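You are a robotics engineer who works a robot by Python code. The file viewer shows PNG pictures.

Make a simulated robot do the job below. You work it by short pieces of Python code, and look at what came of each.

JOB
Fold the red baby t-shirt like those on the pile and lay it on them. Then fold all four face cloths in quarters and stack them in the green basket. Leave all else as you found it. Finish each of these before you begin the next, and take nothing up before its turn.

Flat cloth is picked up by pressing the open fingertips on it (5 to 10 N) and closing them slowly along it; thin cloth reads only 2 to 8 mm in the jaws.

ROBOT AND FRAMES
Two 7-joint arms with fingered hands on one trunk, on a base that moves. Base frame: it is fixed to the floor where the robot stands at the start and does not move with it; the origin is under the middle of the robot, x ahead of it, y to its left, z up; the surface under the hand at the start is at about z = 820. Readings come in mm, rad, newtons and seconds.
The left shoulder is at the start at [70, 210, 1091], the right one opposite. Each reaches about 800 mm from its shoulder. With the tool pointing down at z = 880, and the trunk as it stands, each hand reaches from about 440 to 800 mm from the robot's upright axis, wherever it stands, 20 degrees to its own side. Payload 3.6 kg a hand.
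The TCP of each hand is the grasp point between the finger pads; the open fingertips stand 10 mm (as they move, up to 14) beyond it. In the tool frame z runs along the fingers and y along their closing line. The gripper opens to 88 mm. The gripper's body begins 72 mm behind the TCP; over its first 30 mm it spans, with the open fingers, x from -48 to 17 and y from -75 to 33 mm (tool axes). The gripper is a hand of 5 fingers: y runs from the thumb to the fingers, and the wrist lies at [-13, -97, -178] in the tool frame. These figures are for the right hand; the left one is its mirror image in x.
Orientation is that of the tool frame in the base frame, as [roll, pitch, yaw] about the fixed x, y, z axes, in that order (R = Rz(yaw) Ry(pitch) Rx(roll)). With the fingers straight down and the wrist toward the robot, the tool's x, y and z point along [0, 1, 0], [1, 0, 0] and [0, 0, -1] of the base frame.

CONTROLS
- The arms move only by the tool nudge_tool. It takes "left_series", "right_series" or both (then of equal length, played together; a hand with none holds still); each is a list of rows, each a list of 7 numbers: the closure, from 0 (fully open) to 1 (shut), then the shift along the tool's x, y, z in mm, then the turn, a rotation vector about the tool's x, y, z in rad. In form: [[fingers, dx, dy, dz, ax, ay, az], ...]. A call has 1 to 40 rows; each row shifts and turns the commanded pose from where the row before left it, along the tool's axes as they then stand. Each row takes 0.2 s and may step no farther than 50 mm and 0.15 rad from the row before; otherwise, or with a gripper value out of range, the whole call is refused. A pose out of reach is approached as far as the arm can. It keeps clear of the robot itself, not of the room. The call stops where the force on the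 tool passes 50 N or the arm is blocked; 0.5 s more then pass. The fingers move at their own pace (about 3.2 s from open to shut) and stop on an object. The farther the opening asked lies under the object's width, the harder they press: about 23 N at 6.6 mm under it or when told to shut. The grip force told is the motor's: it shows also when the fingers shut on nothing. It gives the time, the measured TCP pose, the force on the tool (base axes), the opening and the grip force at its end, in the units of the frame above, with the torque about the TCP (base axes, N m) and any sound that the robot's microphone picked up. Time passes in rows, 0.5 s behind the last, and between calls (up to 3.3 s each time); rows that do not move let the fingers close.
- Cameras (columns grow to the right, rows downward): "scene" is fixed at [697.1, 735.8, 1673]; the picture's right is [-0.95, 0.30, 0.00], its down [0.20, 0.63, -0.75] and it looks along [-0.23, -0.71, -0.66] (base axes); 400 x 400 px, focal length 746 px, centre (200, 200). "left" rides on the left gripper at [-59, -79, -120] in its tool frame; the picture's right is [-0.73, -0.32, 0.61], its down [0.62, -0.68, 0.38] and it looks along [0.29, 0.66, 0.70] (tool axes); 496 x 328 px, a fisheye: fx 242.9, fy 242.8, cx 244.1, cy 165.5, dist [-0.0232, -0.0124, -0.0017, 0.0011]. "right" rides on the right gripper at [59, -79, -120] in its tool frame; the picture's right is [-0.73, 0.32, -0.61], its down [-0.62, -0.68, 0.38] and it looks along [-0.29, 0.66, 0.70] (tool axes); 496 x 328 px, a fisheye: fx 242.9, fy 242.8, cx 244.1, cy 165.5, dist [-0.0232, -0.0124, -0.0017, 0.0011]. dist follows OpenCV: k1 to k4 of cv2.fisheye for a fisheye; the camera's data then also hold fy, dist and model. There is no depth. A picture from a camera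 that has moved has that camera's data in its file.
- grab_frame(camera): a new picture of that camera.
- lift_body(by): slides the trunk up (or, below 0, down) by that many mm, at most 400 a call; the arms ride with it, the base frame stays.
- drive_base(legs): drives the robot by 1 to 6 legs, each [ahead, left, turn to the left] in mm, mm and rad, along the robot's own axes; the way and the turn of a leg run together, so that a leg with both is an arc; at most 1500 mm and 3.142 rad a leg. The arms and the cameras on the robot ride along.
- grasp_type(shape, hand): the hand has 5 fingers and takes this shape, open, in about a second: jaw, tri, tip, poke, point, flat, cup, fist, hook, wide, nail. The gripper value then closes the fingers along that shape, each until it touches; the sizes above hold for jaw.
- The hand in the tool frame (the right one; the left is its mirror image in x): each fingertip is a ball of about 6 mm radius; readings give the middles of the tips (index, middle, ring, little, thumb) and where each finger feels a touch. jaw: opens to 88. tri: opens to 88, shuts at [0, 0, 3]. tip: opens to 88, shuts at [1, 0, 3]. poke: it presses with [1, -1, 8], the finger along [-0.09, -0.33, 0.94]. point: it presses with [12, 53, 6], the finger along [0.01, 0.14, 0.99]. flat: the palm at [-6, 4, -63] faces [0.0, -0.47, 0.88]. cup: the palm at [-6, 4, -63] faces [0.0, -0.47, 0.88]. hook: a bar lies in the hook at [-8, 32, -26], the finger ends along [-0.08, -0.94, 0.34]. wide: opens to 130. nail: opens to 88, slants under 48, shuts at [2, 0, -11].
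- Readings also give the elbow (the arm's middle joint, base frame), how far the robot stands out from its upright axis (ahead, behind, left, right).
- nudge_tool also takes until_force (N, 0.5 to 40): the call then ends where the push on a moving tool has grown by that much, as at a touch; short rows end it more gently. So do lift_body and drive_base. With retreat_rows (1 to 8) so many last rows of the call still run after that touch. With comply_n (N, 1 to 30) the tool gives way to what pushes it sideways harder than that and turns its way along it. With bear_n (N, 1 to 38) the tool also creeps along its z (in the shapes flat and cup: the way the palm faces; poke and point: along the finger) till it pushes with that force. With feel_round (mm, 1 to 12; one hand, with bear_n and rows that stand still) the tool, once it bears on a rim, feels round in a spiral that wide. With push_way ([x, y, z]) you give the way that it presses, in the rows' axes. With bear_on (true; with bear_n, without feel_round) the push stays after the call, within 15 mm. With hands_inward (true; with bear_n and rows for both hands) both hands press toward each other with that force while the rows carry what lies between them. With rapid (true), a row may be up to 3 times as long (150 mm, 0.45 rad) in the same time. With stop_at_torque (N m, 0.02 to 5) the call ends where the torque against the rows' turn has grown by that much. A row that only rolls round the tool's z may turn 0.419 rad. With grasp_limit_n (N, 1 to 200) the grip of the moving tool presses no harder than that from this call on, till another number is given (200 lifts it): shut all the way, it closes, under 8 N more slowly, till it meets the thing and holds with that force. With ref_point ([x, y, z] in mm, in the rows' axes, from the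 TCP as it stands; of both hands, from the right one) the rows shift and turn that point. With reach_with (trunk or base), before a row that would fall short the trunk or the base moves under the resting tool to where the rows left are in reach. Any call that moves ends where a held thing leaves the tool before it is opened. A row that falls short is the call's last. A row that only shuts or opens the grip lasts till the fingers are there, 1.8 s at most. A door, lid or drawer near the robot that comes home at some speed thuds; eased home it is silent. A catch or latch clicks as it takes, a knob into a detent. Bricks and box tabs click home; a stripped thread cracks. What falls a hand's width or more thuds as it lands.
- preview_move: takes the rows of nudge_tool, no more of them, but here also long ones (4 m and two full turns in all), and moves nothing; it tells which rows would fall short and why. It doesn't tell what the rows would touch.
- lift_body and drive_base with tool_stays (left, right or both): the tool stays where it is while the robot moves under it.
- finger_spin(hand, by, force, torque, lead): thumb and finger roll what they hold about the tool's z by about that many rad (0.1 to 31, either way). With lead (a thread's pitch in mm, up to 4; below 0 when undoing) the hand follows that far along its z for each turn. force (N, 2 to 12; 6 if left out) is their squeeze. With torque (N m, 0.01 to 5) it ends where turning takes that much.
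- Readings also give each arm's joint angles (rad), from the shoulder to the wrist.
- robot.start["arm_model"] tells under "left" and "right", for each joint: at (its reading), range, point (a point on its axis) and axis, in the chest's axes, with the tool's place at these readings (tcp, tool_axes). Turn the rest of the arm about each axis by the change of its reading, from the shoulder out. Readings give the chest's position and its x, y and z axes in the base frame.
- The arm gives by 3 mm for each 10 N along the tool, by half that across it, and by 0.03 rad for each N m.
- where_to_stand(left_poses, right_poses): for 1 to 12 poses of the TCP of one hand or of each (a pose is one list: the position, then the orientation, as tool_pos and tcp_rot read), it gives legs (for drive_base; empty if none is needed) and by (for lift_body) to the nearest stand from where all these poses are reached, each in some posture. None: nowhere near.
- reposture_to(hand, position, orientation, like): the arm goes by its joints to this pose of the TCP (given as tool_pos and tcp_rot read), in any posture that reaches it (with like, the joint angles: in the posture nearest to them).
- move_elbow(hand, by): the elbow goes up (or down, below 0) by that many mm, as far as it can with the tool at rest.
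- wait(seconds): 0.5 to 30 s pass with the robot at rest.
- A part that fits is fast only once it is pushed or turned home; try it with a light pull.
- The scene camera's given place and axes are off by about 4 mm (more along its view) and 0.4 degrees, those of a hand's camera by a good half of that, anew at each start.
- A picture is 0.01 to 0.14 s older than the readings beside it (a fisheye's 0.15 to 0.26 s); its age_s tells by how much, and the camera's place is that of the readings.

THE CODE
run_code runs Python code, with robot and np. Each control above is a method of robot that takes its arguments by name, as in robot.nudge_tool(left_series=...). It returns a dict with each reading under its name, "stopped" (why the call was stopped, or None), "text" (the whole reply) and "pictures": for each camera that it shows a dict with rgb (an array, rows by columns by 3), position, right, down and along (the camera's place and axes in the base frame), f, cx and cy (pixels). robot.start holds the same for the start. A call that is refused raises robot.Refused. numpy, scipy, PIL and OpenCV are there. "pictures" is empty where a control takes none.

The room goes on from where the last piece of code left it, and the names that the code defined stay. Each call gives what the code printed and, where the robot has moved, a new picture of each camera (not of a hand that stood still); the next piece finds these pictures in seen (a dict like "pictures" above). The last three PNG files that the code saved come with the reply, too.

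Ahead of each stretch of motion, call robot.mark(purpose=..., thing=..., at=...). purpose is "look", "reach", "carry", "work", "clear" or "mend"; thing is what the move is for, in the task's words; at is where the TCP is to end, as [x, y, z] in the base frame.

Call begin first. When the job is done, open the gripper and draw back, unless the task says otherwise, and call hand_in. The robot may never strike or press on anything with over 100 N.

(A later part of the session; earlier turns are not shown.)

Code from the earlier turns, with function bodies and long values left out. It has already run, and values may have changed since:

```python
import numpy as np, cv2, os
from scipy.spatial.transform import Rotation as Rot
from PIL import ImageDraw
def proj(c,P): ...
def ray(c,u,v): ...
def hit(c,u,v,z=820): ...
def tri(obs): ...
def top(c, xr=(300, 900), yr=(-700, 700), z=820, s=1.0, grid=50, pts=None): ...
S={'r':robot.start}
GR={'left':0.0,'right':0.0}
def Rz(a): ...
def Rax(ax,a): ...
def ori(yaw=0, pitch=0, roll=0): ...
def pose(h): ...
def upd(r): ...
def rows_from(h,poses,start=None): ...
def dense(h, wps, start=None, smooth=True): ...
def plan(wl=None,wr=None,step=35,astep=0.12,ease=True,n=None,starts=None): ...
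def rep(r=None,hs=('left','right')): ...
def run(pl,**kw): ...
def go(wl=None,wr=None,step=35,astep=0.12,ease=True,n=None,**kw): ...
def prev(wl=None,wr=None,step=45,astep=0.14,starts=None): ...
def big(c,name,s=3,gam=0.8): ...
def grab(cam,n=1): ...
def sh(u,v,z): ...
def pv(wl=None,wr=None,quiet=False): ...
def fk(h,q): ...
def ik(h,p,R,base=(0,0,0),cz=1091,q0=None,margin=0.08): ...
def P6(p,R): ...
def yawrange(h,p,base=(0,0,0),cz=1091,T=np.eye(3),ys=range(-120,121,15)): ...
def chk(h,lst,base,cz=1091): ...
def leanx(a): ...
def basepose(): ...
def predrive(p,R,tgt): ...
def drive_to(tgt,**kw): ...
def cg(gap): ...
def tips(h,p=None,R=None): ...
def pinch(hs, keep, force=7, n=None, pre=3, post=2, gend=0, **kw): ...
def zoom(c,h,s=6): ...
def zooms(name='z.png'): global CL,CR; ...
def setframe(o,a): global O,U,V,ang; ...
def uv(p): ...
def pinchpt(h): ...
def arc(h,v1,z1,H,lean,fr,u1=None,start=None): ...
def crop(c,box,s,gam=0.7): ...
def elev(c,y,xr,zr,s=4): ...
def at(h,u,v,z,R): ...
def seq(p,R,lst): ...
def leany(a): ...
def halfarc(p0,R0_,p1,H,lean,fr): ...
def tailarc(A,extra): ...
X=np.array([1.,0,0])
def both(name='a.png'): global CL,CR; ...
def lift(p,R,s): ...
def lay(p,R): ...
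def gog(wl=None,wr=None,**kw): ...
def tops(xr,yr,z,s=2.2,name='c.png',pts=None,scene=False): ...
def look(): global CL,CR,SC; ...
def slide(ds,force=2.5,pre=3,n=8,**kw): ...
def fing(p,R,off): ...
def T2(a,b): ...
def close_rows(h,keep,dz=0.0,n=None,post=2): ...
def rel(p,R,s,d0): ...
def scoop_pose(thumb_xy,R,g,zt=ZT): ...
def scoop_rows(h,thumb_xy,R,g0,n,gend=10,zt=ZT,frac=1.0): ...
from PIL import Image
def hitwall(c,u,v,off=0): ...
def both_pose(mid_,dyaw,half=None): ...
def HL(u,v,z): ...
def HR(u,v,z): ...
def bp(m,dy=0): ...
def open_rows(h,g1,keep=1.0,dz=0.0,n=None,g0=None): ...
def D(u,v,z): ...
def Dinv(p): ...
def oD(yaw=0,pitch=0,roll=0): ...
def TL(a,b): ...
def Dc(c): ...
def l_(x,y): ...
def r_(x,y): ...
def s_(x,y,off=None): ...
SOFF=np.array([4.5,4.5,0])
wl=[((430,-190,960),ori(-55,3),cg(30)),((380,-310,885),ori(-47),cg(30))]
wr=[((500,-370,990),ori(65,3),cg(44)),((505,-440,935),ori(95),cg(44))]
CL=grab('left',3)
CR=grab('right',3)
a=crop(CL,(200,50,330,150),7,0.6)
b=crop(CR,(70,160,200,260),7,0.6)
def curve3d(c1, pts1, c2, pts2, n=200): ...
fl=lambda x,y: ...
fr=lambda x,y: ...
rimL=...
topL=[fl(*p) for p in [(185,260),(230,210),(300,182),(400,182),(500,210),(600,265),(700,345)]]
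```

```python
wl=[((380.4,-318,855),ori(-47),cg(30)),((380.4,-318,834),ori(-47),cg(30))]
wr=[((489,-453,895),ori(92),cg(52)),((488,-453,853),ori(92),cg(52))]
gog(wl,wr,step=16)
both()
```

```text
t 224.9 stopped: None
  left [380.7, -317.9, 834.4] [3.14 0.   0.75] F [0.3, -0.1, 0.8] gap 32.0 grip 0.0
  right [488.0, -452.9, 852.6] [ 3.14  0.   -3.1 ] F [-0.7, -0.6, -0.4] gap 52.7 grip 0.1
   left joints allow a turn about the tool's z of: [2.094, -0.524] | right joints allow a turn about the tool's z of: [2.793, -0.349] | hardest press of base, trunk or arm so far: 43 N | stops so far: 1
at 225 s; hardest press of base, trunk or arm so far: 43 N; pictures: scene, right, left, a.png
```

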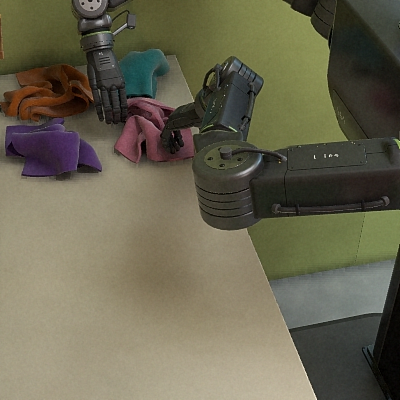

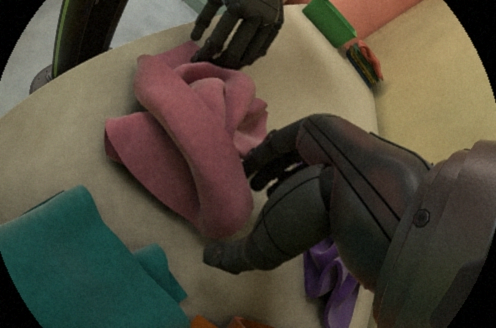

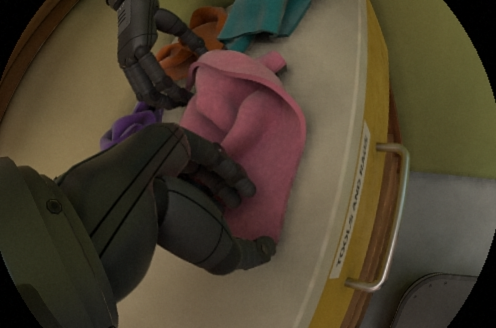

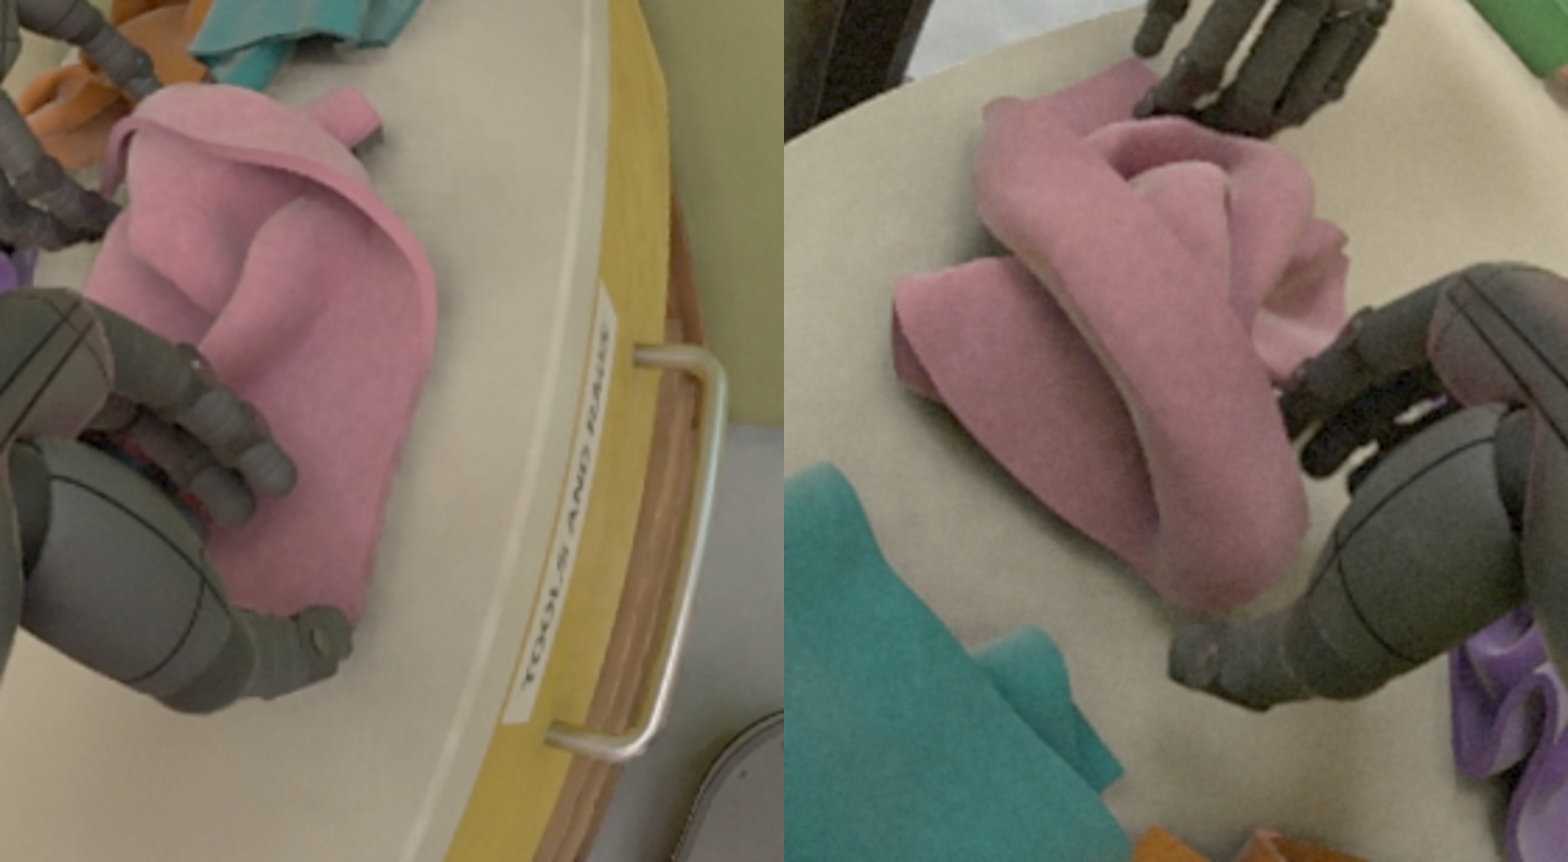

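```python
robot.mark(purpose='work',thing='pinch two corners of the pink face cloth',at=[380,-318,830])
p,R=pose('right')
rows=[(p+np.array([-4*min(1,i/3),0,0]),R,min(1,cg(52*(1-i/10)))) for i in range(1,11)]
rows+=[rows[-1]]
run({'right':rows},grasp_limit_n=16)
pinch(['left'],{'left':-0.5},force=7,grasp_limit_n=16)
both()
```

```text
t 228.1 stopped: None
  right [484.2, -452.6, 852.3] [ 3.14  0.   -3.1 ] F [-0.1, -0.2, -0.2] gap 7.5 grip 15.8
   left_mean force: [0.56, -0.4, 0.71] | right_mean force: [-0.2, -0.34, -0.27] | right joints allow a turn about the tool's z of: [2.618, -0.349] | hardest press of base, trunk or arm so far: 43 N | stops so far: 1
t 230.2 stopped: stopped in row 4 (left hand): the held thing left the tool; the commanded pose is now the measured one
  left [379.4, -317.8, 832.3] [3.14 0.   0.75] F [-1.2, 1.2, 7.5] gap 22.8 grip 0.0
   left joints allow a turn about the tool's z of: [2.094, -0.524] | hardest press of base, trunk or arm so far: 43 N | stops so far: 1 | stopped in row 4 (left hand): the held thing left the tool; the commanded pose is now the measured one
left [[-5.0, 19.4, 4.7], [9.1, 18.1, 2.3], [22.2, 20.4, 0.2], [36.0, 20.2, -9.9], [-0.1, -16.8, 2.0]]
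at 230 s; hardest press of base, trunk or arm so far: 43 N; pictures: scene, right, left, a.png
```

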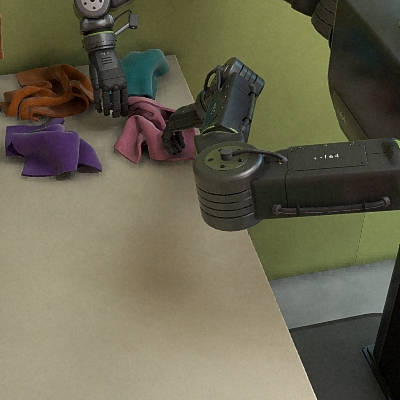

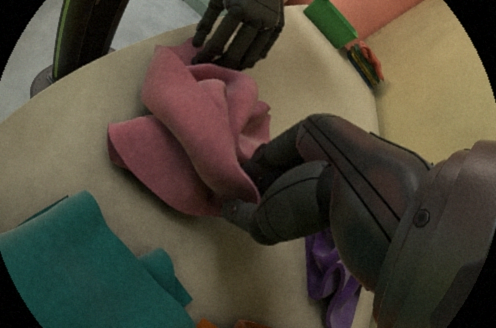

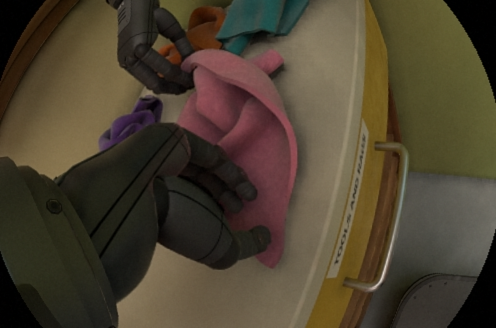

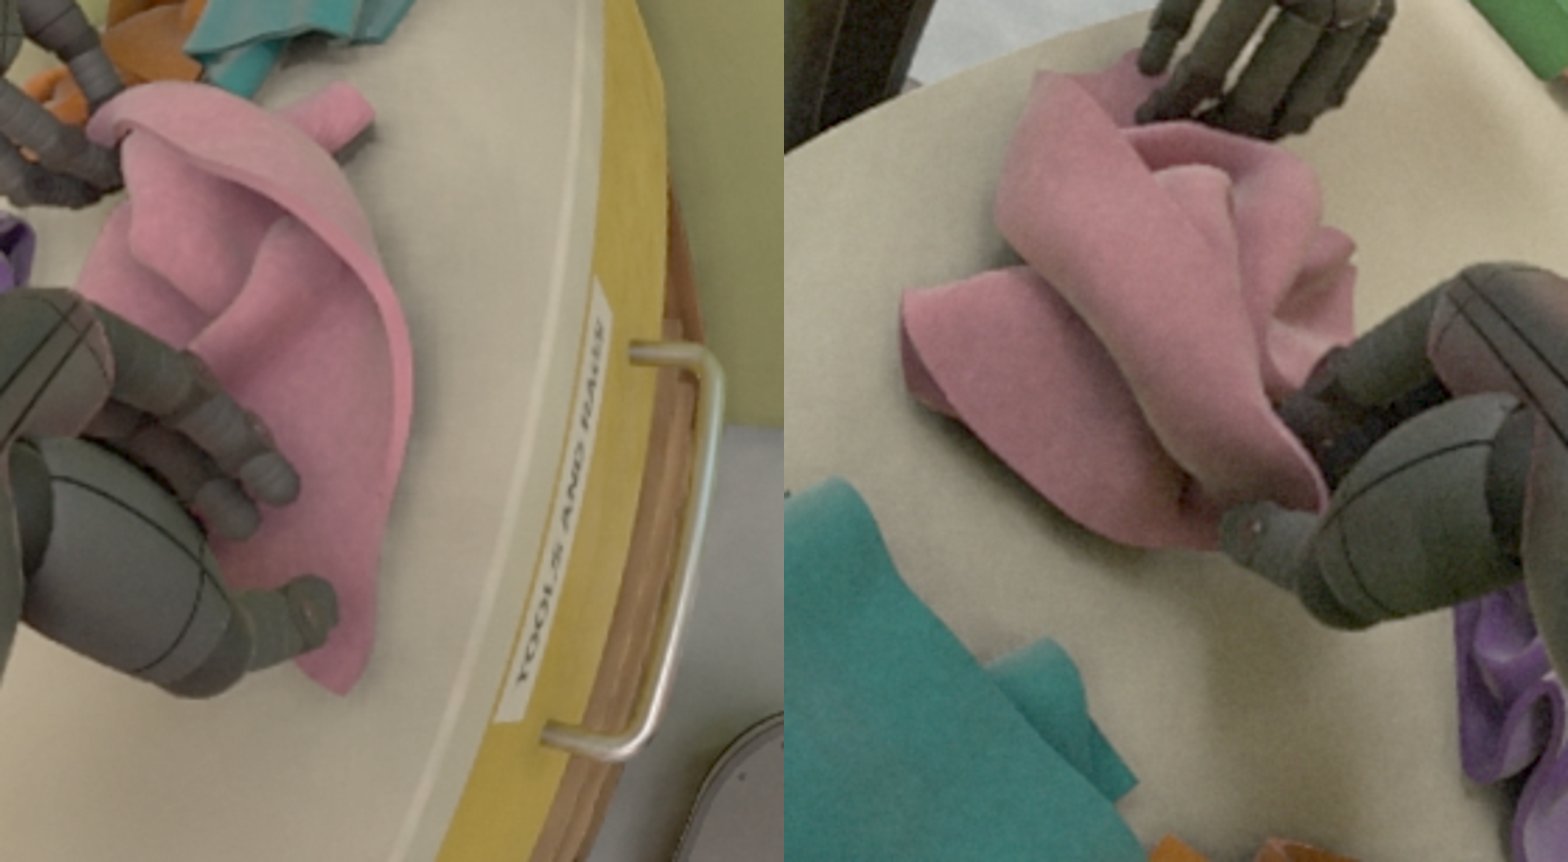

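```python
GR['left']=cg(22.8)
print(T2((345,695),(1135,50)), tips('left').round(1))
print(S['r']['text'])
a=crop(CL,(200,170,320,290),7,0.6); b=crop(CR,(150,10,270,130),7,0.6)
Image.fromarray(np.hstack([np.array(a),np.array(b)])).save('a.png')
SC=grab('scene',3); crop(SC,(100,80,220,180),8,0.7).save('b.png')
```

```text
(array([ 356., -288.,  821.]), 4.5) [[ 389.  -335.4  827.7]
 [ 398.4 -324.9  830. ]
 [ 409.5 -317.6  832.1]
 [ 419.5 -308.   842.2]
 [ 367.9 -305.6  830.2]]
t: 230.2
left_tool_pos: [379.4, -317.8, 832.3]
left_tcp_rot: [3.138, 0.002, 0.749]
left_contact_force: [-1.2, 1.2, 7.5]
left_torque: [0.04, 0.03, -0.01]
left_finger_gap: 22.8
left_grip_force: 0.0
left_shape: jaw
left_fingertips: [[-5.0, 19.4, 4.7], [9.1, 18.1, 2.3], [22.2, 20.4, 0.2], [36.0, 20.2, -9.9], [-0.1, -16.8, 2.0]]
left_joint angles: [1.415, -0.182, -1.716, 1.777, 0.763, -1.293, 1.34]
left_elbow: [427.0, 36.0, 1039.0]
right_tool_pos: [484.0, -452.6, 852.4]
right_tcp_rot: [3.138, 0.0, -3.103]
right_contact_force: [-0.5, -0.3, 0.1]
right_torque: [0.01, -0.06, -0.02]
right_finger_gap: 4.4
right_grip_force: 16.2
right_shape: jaw
right_fingertips: [[6.5, 10.7, 4.5], [-9.0, 9.3, 3.2], [-23.0, 3.8, 0.5], [-35.3, 5.3, -9.7], [1.6, -1.4, 0.1]]
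right_joint angles: [1.89, 1.23, -2.175, 1.531, 2.372, -1.248, -1.641]
right_elbow: [218.0, -570.0, 1113.0]
left joints allow a turn about the tool's z of: [2.094, -0.524]
trunk travel left (down, up): [-625.0, 315.0]
robot x, y, heading: [55.9, -67.2, -0.065]
stands out: [510.0, 270.0, 270.0, 560.0]
chest position: [59.3, -68.6, 1089.6]
chest axes: [[0.9978, -0.0664, -0.002], [0.0664, 0.9978, 0.0018], [0.0018, -0.0019, 1.0]]
hardest press of base, trunk or arm so far: 43 N
stops so far: 1
stopped in row 4 (left hand): the held thing left the tool; the commanded pose is now the measured one
at 230 s; hardest press of base, trunk or arm so far: 43 N; pictures: a.png, b.png
```

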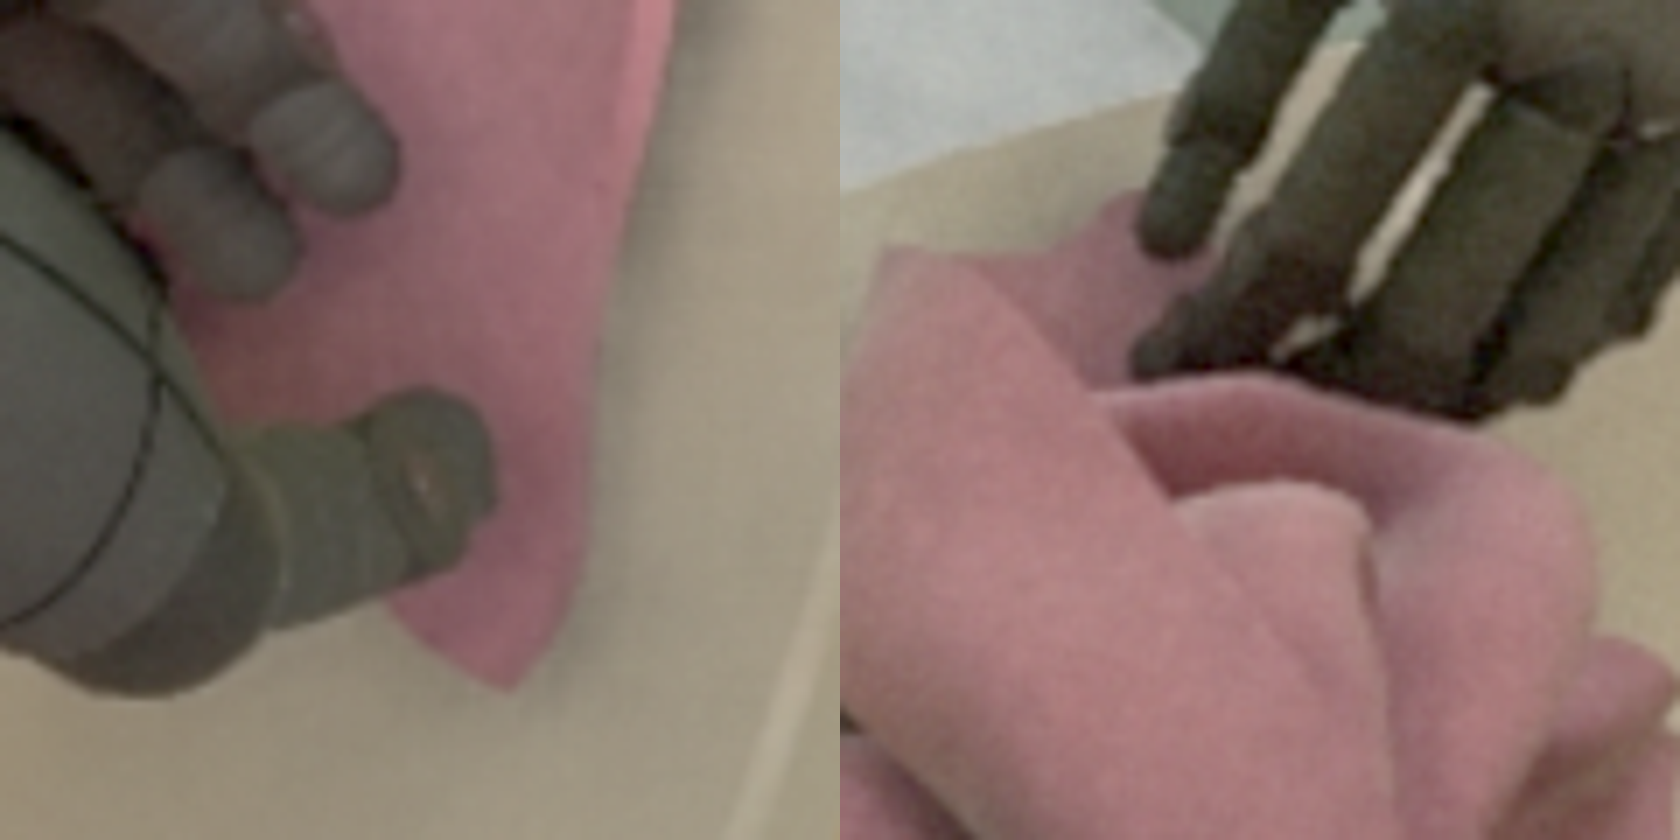

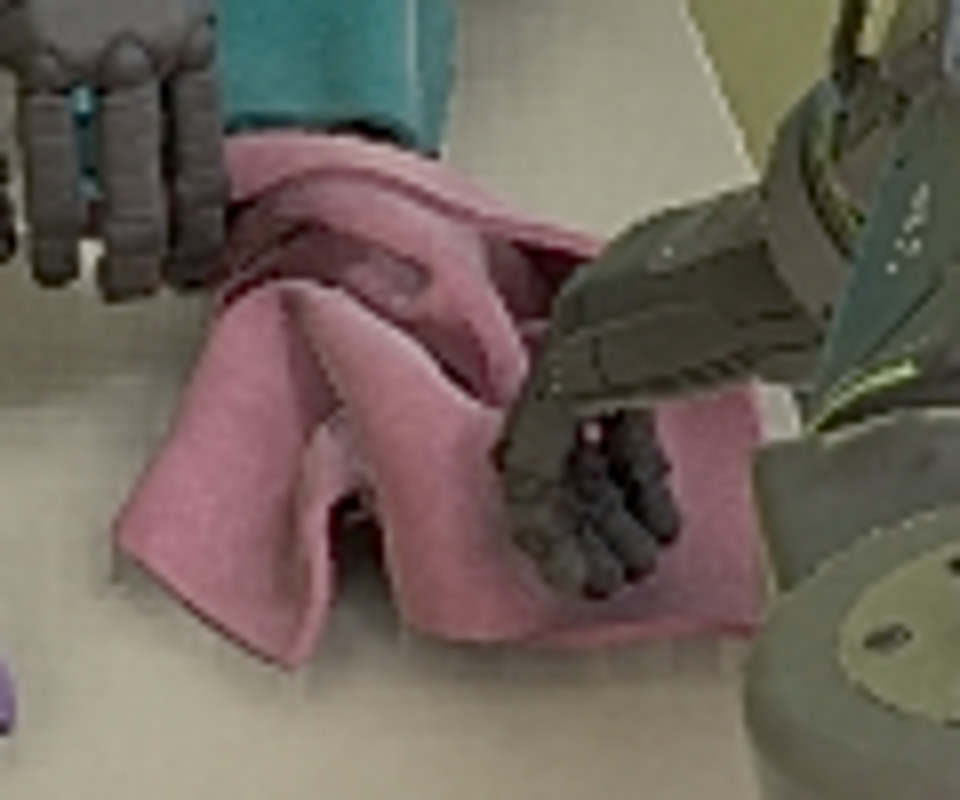

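```python
tipA=hit(CL,200+510/7-.5,170+692/7-.5,824); print(tipA)
robot.mark(purpose='mend',thing='corner of the pink face cloth',at=[372,-306,831])
R=ori(-50,8); g=34
dirv=Rz(-50)@X
pt=scoop_pose(tipA[:2]-dirv[:2]*3,R,g,zt=827.5); print(pt)
p,R_=pose('left')
run({'left':[(p+[0,0,5],R_,cg(26)),((p+pt)/2+[0,0,9],ori(-48.5,4),cg(g)),(pt+[0,0,6],R,cg(g)),(pt+[0,0,1],R,cg(g))]})
both()
```

```text
[ 359.2265163  -285.88755016  824.        ]
[ 371.75947301 -300.82374635  832.68151746]
t 231.8 stopped: None
  left [372.1, -300.8, 833.0] [3.  0.  0.7] F [0.6, -0.8, 3.6] gap 33.8 grip 0.2
   left_touch: [-, -, -, -, [-3.3, -24.9, 9.2]] | left joints allow a turn about the tool's z of: [2.443, -0.524] | hardest press of base, trunk or arm so far: 43 N | stops so far: 1
at 232 s; hardest press of base, trunk or arm so far: 43 N; pictures: scene, left, a.png
```

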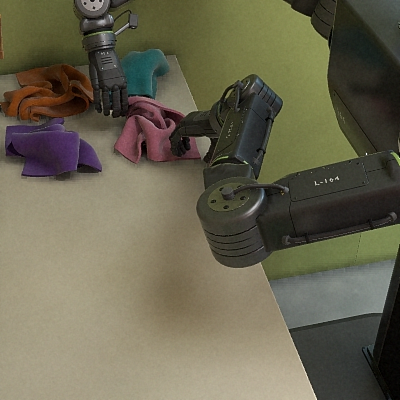

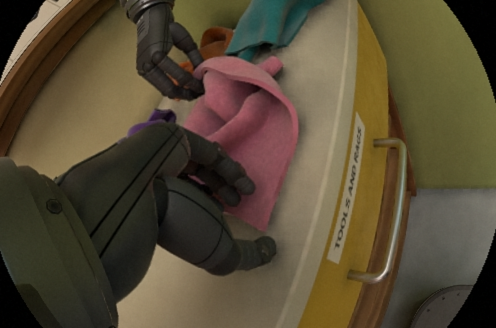

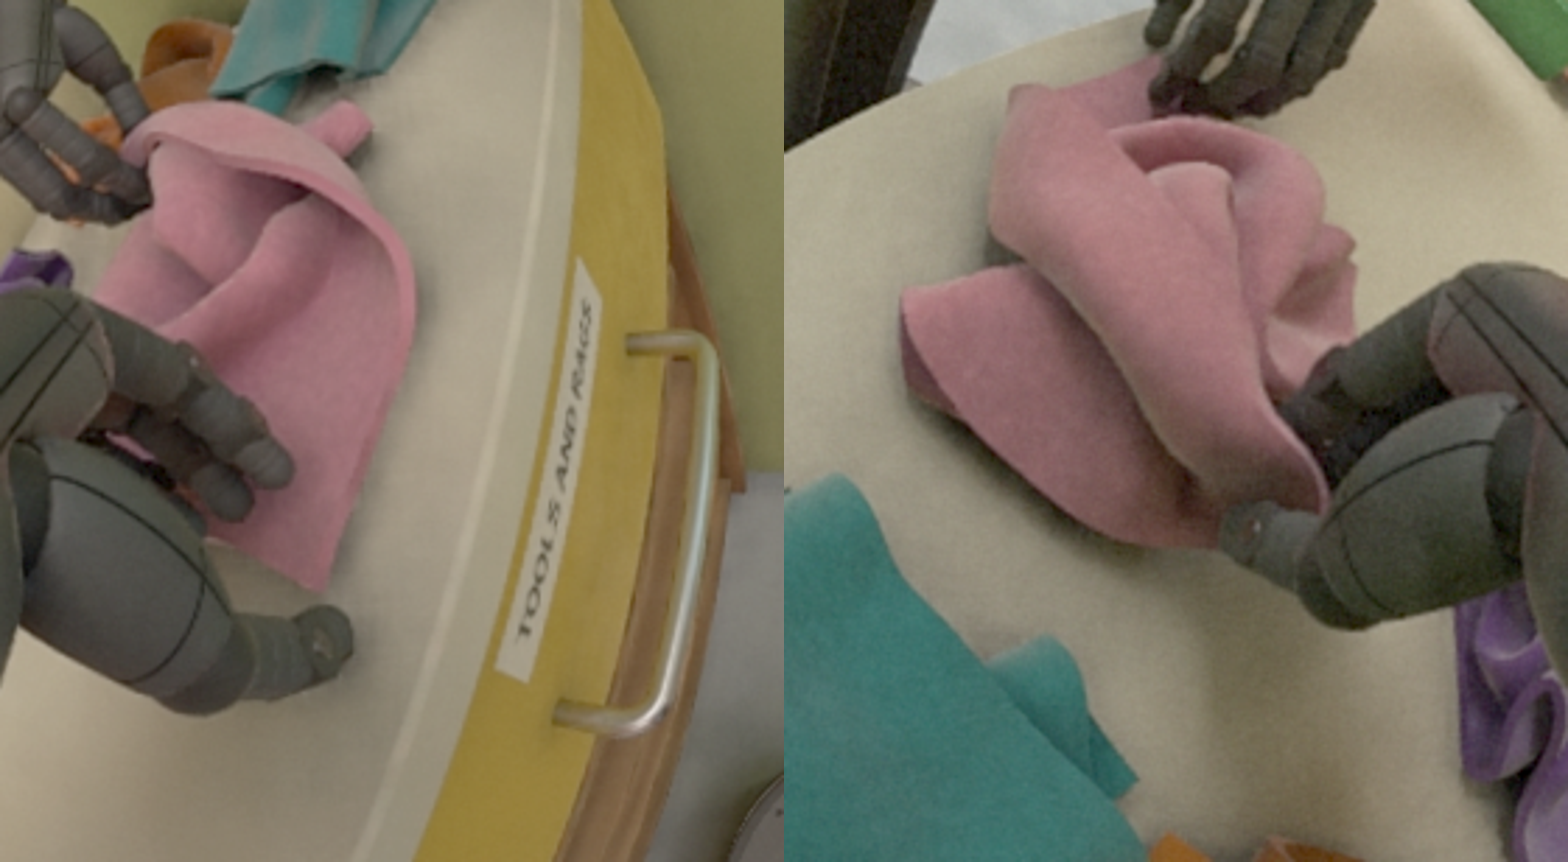

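```python
def pinch2(spec,force=7,pre=3,post=2,n=None,rate=4.5,**kw):
    # spec[h]=dict(keep, fwd (mm along tool y during the press), dp (pitch change, deg))
    hs=list(spec); g0={h:88*(1-GR[h]) for h in hs}; n=n or max(2,int(max(g0.values())/rate)); ser={}
    for h in hs:
        s=spec[h]; rows=[[GR[h],s.get('side',0)/pre,s.get('fwd',0)/pre,0,-np.radians(s.get('dp',0))/pre,0,0] for i in range(pre)]
        for i in range(1,n+1):
            rows.append([min(1.0,cg(g0[h]*(1-i/n))),0,s.get('keep',0)*max(g0[h]-5,0)/2/n,0,0,0,0])
        rows+=[[1.0,0,0,0,0,0,0]]*post
        ser[h+'_series']=[[float(v) for v in x] for x in rows]; GR[h]=1.0
    r=upd(robot.nudge_tool(**ser,bear_n=force,**kw)); rep(r,hs)
    for h in hs:
        print(h,r[h+'_fingertips'])
        if r['stopped']: GR[h]=cg(r[h+'_finger_gap'])
    return r
print(Rot.from_matrix(ori(0,0).T@ori(0,5)).as_rotvec())
robot.mark(purpose='work',thing='pinch the corner of the pink face cloth',at=[375,-305,831])
pinch2({'left':dict(keep=-0.3,fwd=5,dp=-3)},force=7,grasp_limit_n=16)
both()
```

```text
[-0.08726646  0.          0.        ]
t 236.1 stopped: None
  left [373.1, -302.2, 830.6] [ 3.05 -0.    0.7 ] F [1.1, -0.6, 9.1] gap 6.8 grip 16.0
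   left_mean force: [1.05, -1.51, 8.51] | right_mean force: [-0.07, -0.48, -0.4] | left joints allow a turn about the tool's z of: [2.269, -0.524] | hardest press of base, trunk or arm so far: 43 N | stops so far: 1
left [[-6.3, 8.1, 3.1], [9.6, 7.3, 1.7], [23.1, 4.9, 0.9], [36.6, 6.4, -10.2], [-1.1, -2.2, 0.2]]
at 236 s; hardest press of base, trunk or arm so far: 43 N; pictures: scene, left, a.png
```

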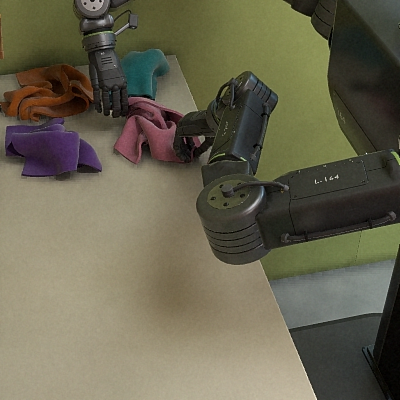

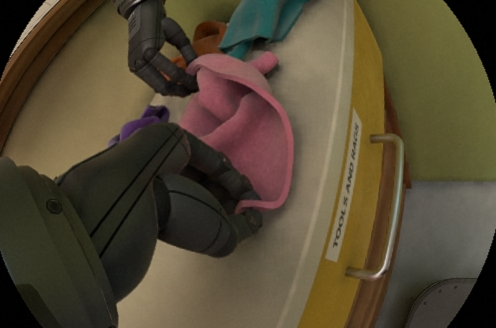

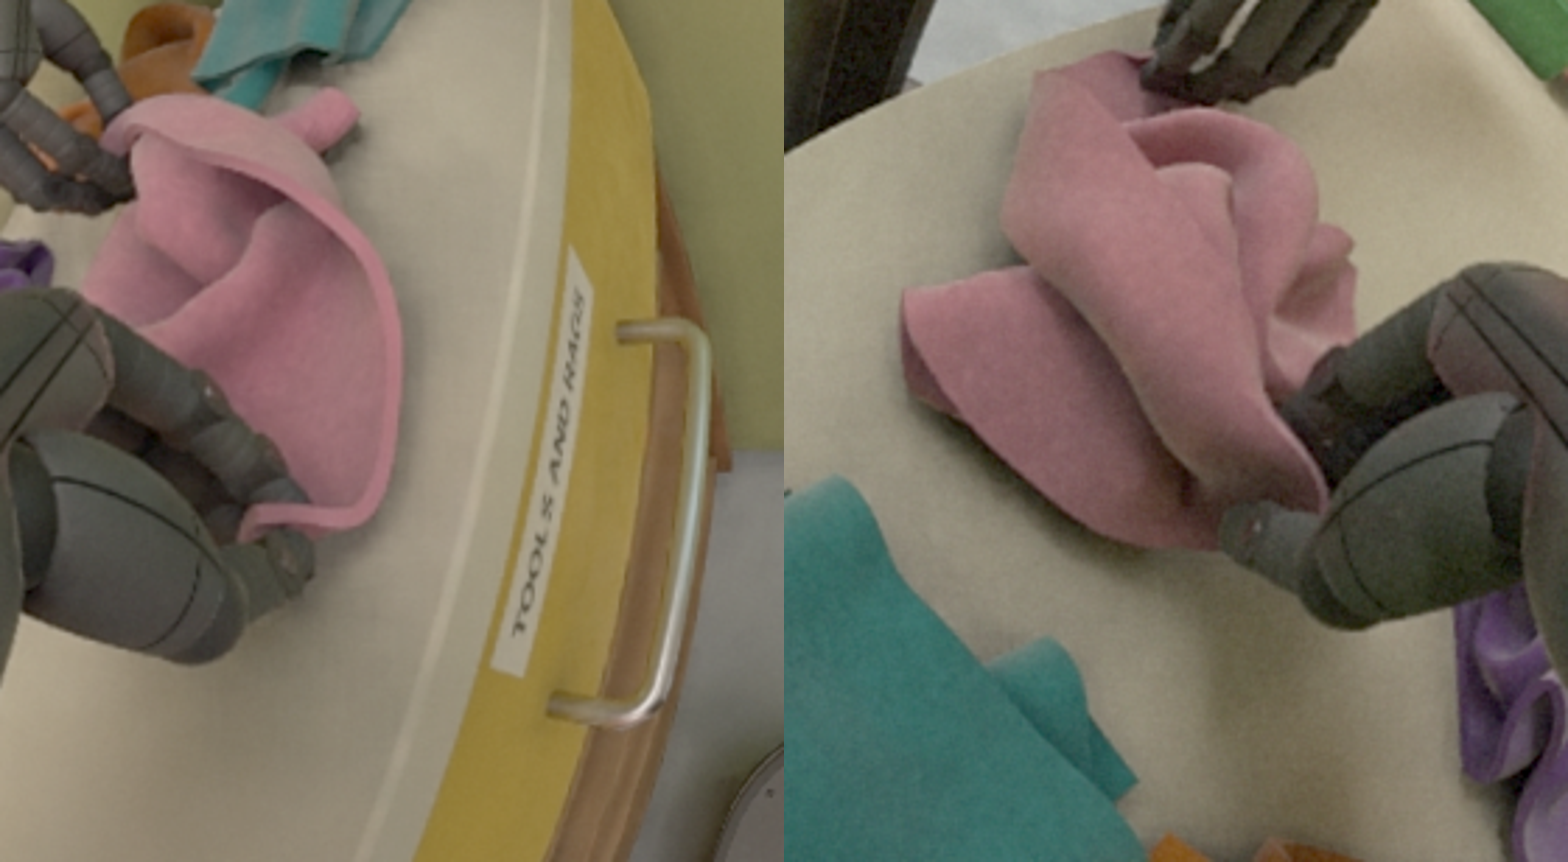

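```python
b=basepose()
HLp=(D(620,48,1105),oD(-12,30,-18)); HRp=(D(620,-168,1105),oD(12,30,18))
chk('left',[HLp,(D(520,48,930),oD(-20,10,-18)),(D(690,48,840),oD(-10,0,-10))],b); chk('right',[HRp,(D(520,-168,930),oD(20,10,18)),(D(690,-168,840),oD(10,0,10))],b)
pl,Rl=pose('left'); pr,Rr=pose('right')
wl=[(pl+[3,8,35],Rl,None),((405,-235,935),ori(-48,10),None),((500,-95,1040),ori(-35,22,-10),None),(*HLp,None)]
wr=[(pr+[-2,4,35],Rr,None),((480,-415,950),ori(70,8),None),((530,-305,1045),ori(38,22,10),None),(*HRp,None)]
for a,c in zip(wl,wr): print(np.linalg.norm(np.array(a[0])-c[0]))
pv(wl,wr)
```

```text
left [ 622.    5. 1105.] err 0.0 0.000 q [ 1.83  0.99 -1.52  2.06  0.99 -0.81  1.2 ] elbow [ 341.  366. 1143.] wrist [ 480.  115. 1200.]
   left [522.  12. 930.] err 0.0 0.000 q [ 1.63  1.11 -1.7   2.3   0.98 -0.77  1.17] elbow [ 317.  390. 1098.] wrist [ 436.  123. 1076.]
   left [692.  -0. 840.] err 0.0 0.000 q [ 1.52  0.62 -1.75  1.48  1.15 -0.79  0.94] elbow [ 415.  276. 1074.] wrist [ 608.   65. 1013.]
   right [ 607. -211. 1105.] err 0.0 0.000 q [ 1.83  0.99 -1.52  2.07  0.97 -0.82  1.22] elbow [ 283. -533. 1144.] wrist [ 451. -300. 1200.]
   right [ 507. -204.  930.] err 0.0 0.000 q [ 1.63  1.11 -1.7   2.31  0.97 -0.79  1.2 ] elbow [ 257. -553. 1098.] wrist [ 406. -302. 1076.]
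   right [ 677. -216.  840.] err 0.0 0.000 q [ 1.52  0.62 -1.75  1.49  1.14 -0.8   0.96] elbow [ 367. -454. 1073.] wrist [ 585. -269. 1013.]
188.44121099165116
195.57607215607945
212.19095173922943
216.00000000000003
every row is in reach
at 236 s; hardest press of base, trunk or arm so far: 43 N; pictures: scene
```

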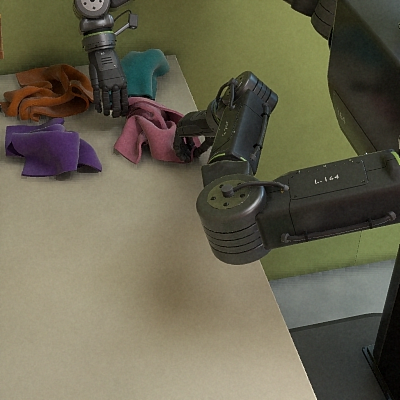

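```python
V0=-20
HLp=(D(630,V0+108,1105),oD(-12,30,-18)); HRp=(D(630,V0-108,1105),oD(12,30,18))
wl=[(pl+[3,8,35],Rl,None),((405,-232,940),ori(-48,10),None),((495,-50,1055),ori(-35,22,-10),None),(*HLp,None)]
wr=[(pr+[-2,4,35],Rr,None),((475,-415,955),ori(70,8),None),((500,-262,1060),ori(38,22,10),None),(*HRp,None)]
robot.mark(purpose='carry',thing='pink face cloth, hung open by two corners',at=[float(v) for v in HRp[0]])
gog(wl,wr,step=35)
def view(name='a.png'):
    look()
    a=crop(CL,(130,0,496,328),2.0,0.6); b=crop(CR,(0,0,366,328),2.0,0.6); s=crop(SC,(0,0,400,400),1.64,0.8)
    Image.fromarray(np.hstack([np.array(a),np.array(b)[:656],np.array(s)[:656]])).save(name)
view()
```

```text
t 241.2 stopped: None
  left [635.5, 44.0, 1101.3] [2.6  0.27 1.13] F [0.4, -0.3, 0.9] gap 6.5 grip 15.8
  right [618.9, -172.4, 1104.8] [ 2.6  -0.27  1.87] F [0.7, -0.3, -1.8] gap 4.4 grip 16.0
   left joints allow a turn about the tool's z of: [0.349, -2.443] | right joints allow a turn about the tool's z of: [2.443, -0.524] | hardest press of base, trunk or arm so far: 43 N | stops so far: 1
at 242 s; hardest press of base, trunk or arm so far: 43 N; pictures: scene, right, left
```

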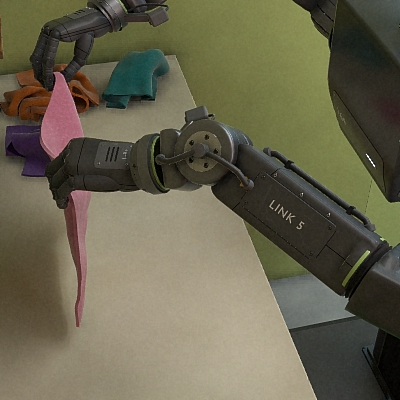

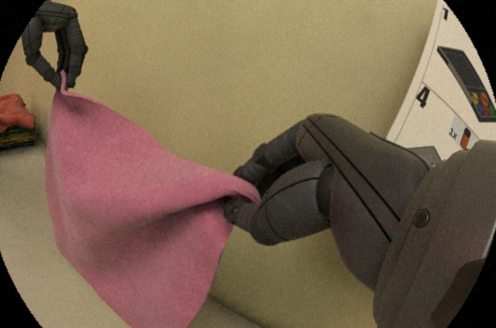

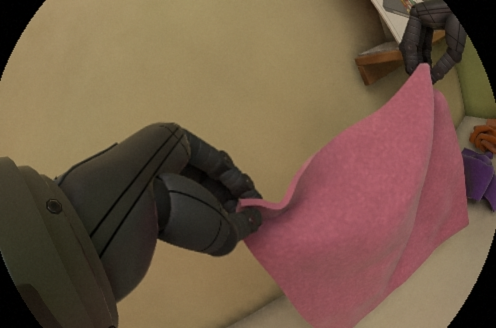

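```python
view()
def sc(c=None):
    c=dict(SC if c is None else c); c['position']=c['position']-SOFF; return c
def TD(obs):
    p,e=tri(obs); return Dinv(p).round(1),e
print('LB',TD([(CR,60,250),(sc(),78,327)]))
big(CL,'a.png',3,0.6); big(CR,'b.png',3,0.6)
def elevv(c,u,vr,zr,s=2.5):
    c=Dc(c); Vv=vr[1]-(np.arange(int((vr[1]-vr[0])*s))+.5)/s; Zz=zr[1]-(np.arange(int((zr[1]-zr[0])*s))+.5)/s
    P=np.stack([np.full((len(Zz),len(Vv)),u,float),np.repeat(Vv[None],len(Zz),0),np.repeat(Zz[:,None],len(Vv),1)],-1)
    q=proj(c,P).astype(np.float32); im=Image.fromarray((255*(cv2.remap(c['rgb'],q[...,0],q[...,1],cv2.INTER_CUBIC)/255.)**0.6).astype(np.uint8))
    d=ImageDraw.Draw(im,'RGBA')
    for x in range(int(np.ceil(vr[0]/50))*50,vr[1],50): d.line([(vr[1]-x)*s,0,(vr[1]-x)*s,im.height],fill=(255,255,255,70)); d.text(((vr[1]-x)*s,0),str(x),fill=(255,255,0))
    for z in range(int(np.ceil(zr[0]/50))*50,zr[1],50): d.line([0,(zr[1]-z)*s,im.width,(zr[1]-z)*s],fill=(255,255,255,70)); d.text((0,(zr[1]-z)*s),str(z),fill=(255,255,0))
    return np.array(im)
Image.fromarray(np.hstack([elevv(c,635,(-200,160),(800,1150),2.2) for c in (CL,CR)])).save('c.png')
```

```text
LB (array([650.7,  81.6, 830.8]), [0.7, 0.7])
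at 244 s; hardest press of base, trunk or arm so far: 43 N; pictures: a.png, b.png, c.png
```

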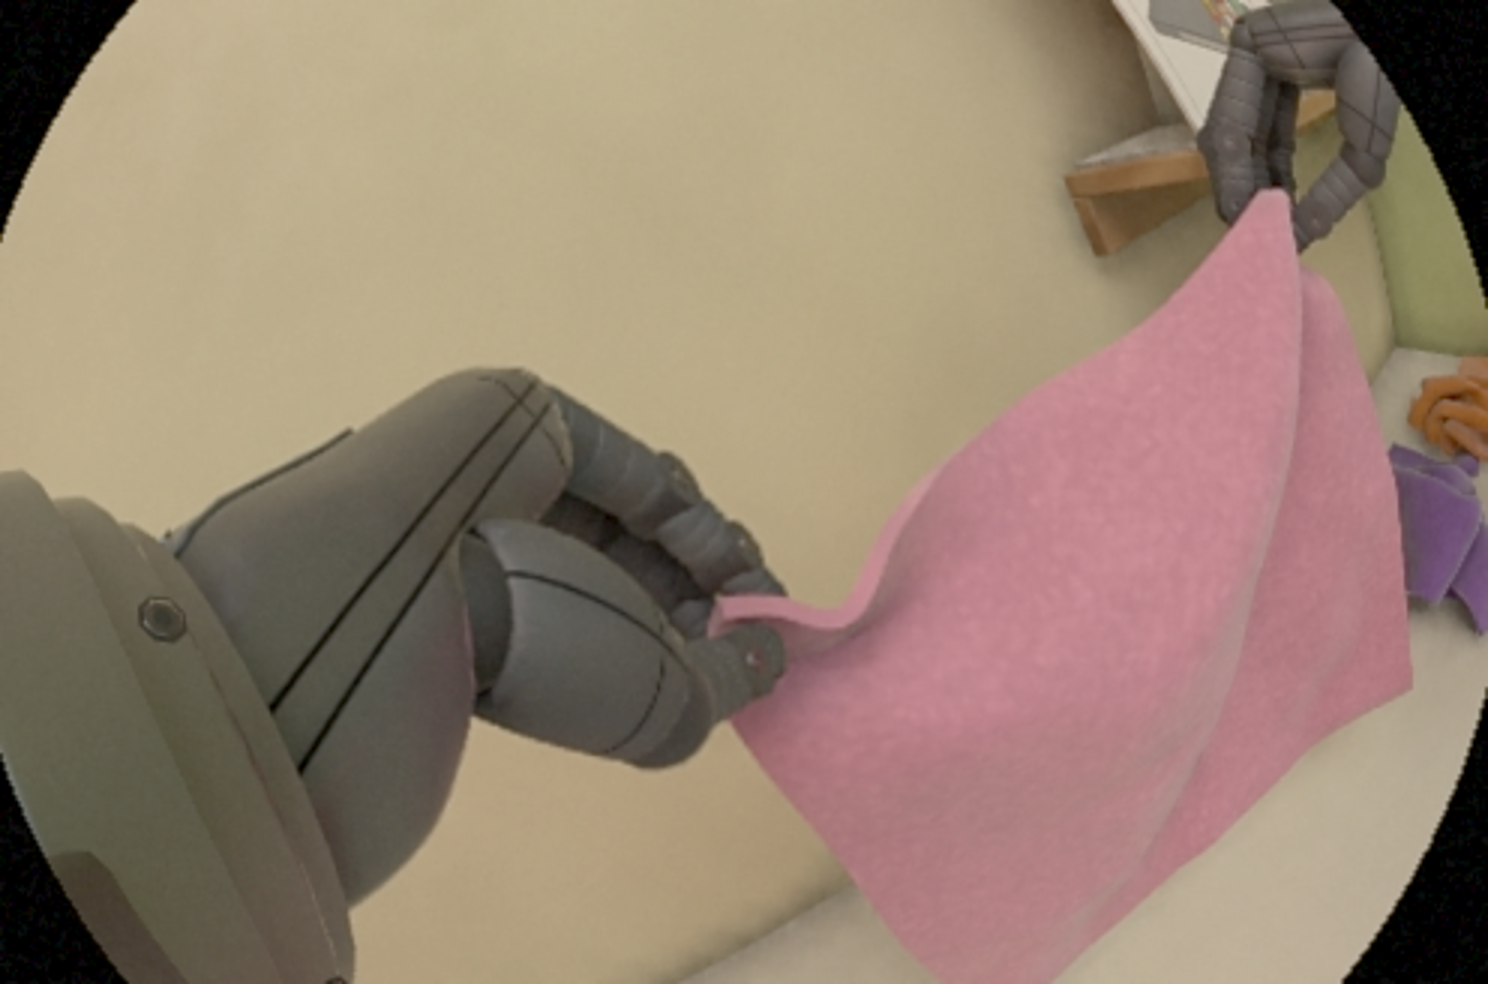

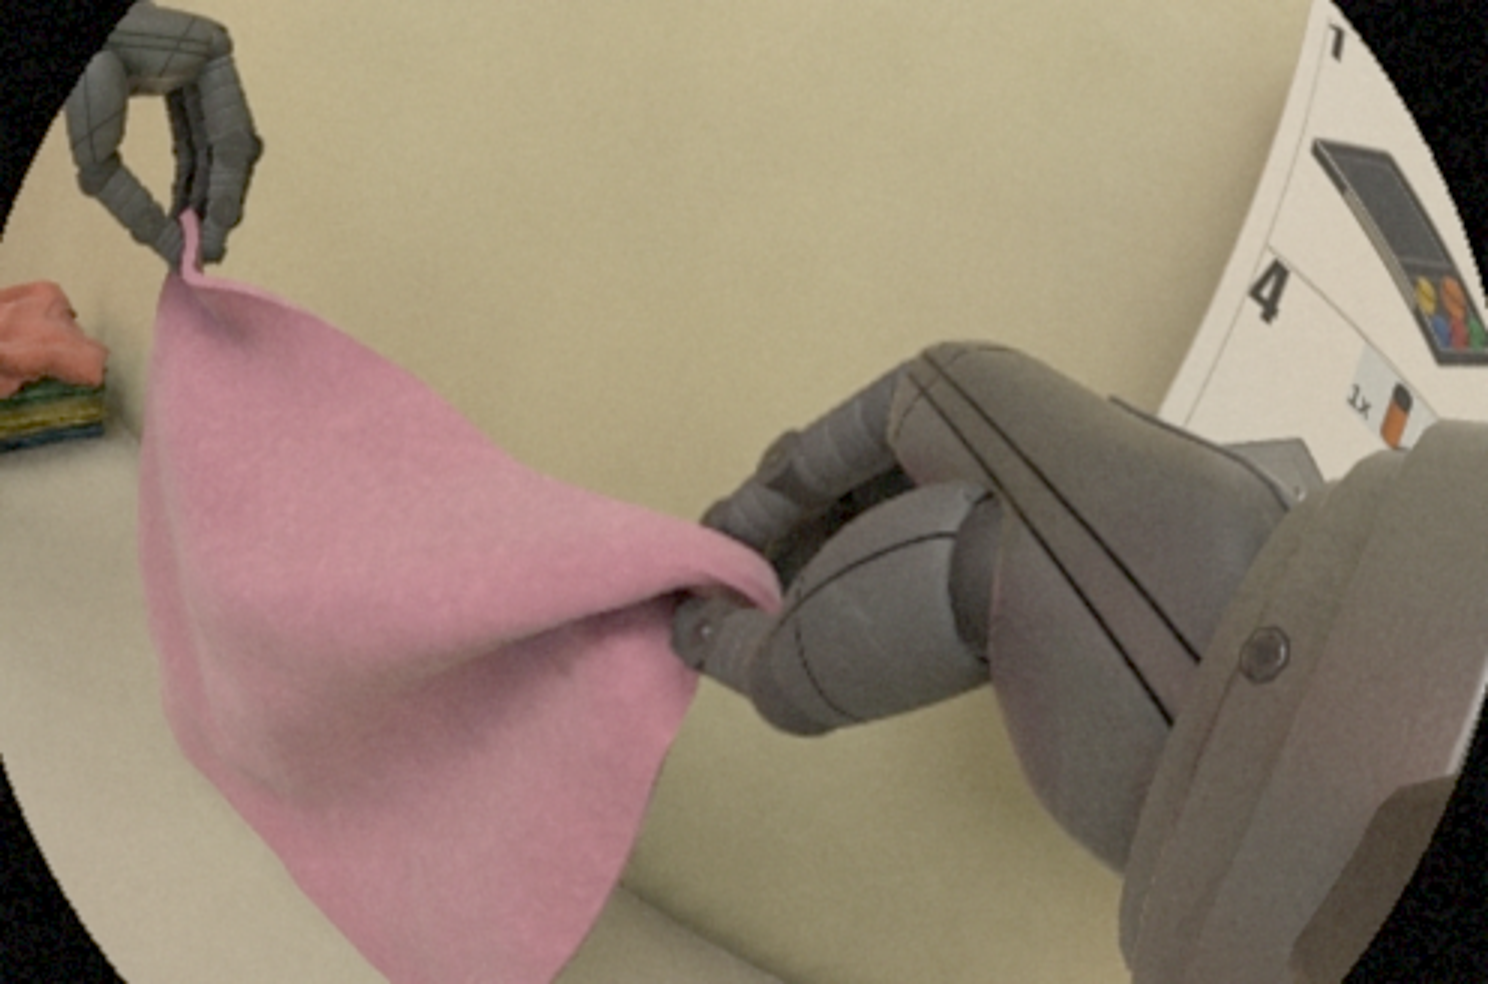

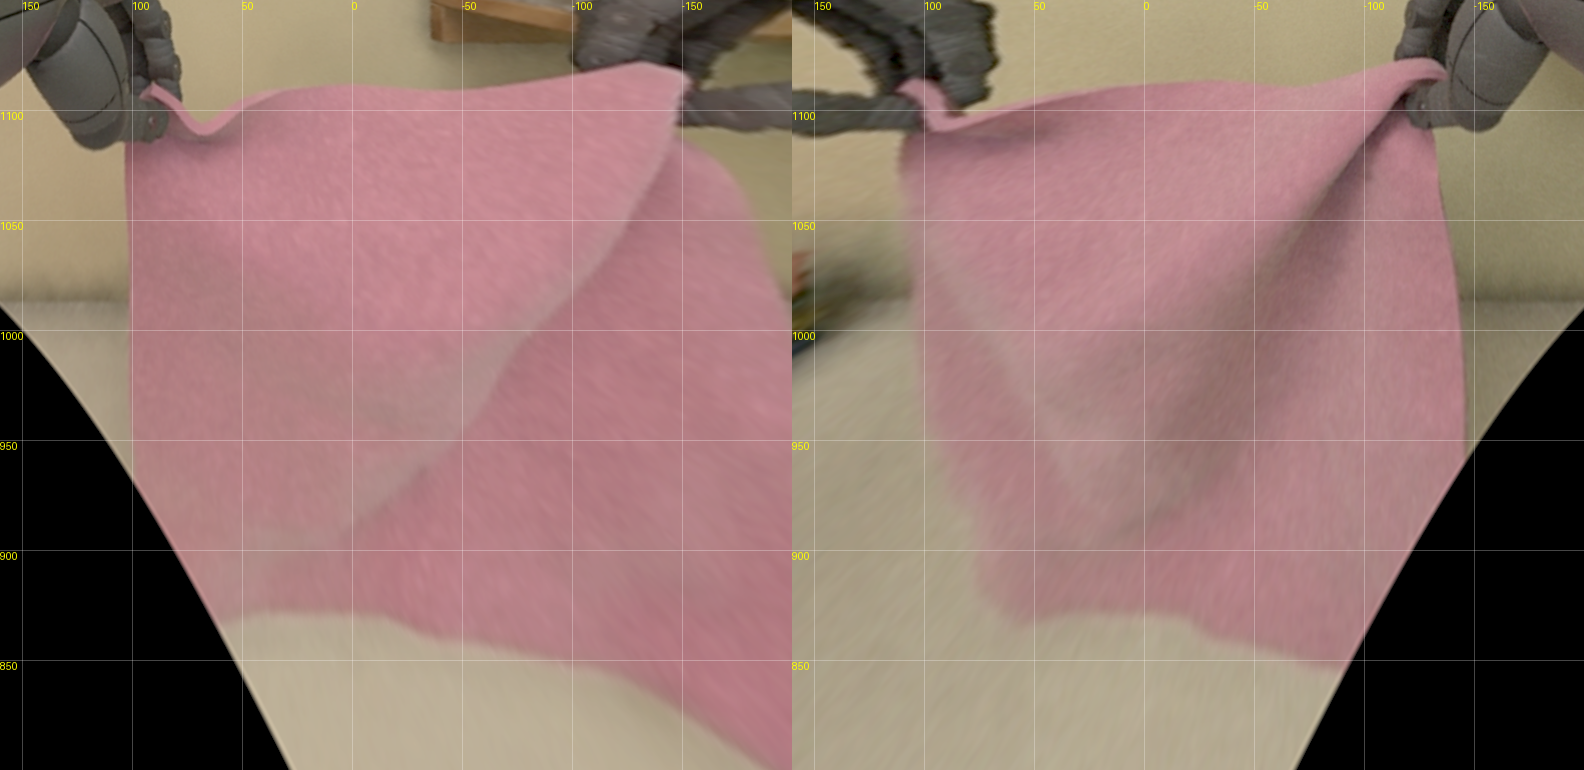

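```python
V0=10; HW=111
def hp(u,z,yaw,pitch,roll,v0=None,hw=None,du=0,dz=0):
    v0=V0 if v0 is None else v0; hw=HW if hw is None else hw
    return (D(u+du,v0+hw,z+dz),oD(-yaw,pitch,-roll),None),(D(u-du,v0-hw,z-dz),oD(yaw,pitch,roll),None)
W=[hp(665,1090,12,30,18),hp(675,1062,12,30,18),hp(640,1030,12,28,18),hp(595,985,14,24,18),hp(555,935,16,15,18)]
robot.mark(purpose='work',thing='lay out the far half of the pink face cloth',at=[float(v) for v in W[-1][1][0]])
gog([w[0] for w in W],[w[1] for w in W],step=22)
def topsD(ur,vr,z,s=1.7,name='c.png',pts=None,cams='LRS'):
    cs={'L':CL,'R':CR,'S':sc()}
    ims=[np.array(top(Dc(cs[k]),xr=ur,yr=vr,z=z,s=s,pts=pts)) for k in cams]
    Image.fromarray((255*(np.hstack(ims)/255.)**0.7).astype(np.uint8)).save(name)
view(); topsD((450,780),(-170,190),823)
```

```text
t 247.2 stopped: None
  left [561.4, 82.5, 935.6] [2.87 0.31 1.14] F [1.0, -0.1, 1.3] gap 6.5 grip 15.8
  right [546.6, -139.2, 935.6] [ 2.87 -0.31  1.87] F [1.4, -0.5, -1.4] gap 4.4 grip 15.9
   left joints allow a turn about the tool's z of: [0.175, -2.793] | right joints allow a turn about the tool's z of: [2.618, -6.283] | hardest press of base, trunk or arm so far: 43 N | stops so far: 1
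at 247 s; hardest press of base, trunk or arm so far: 43 N; pictures: scene, right, left, c.png
```

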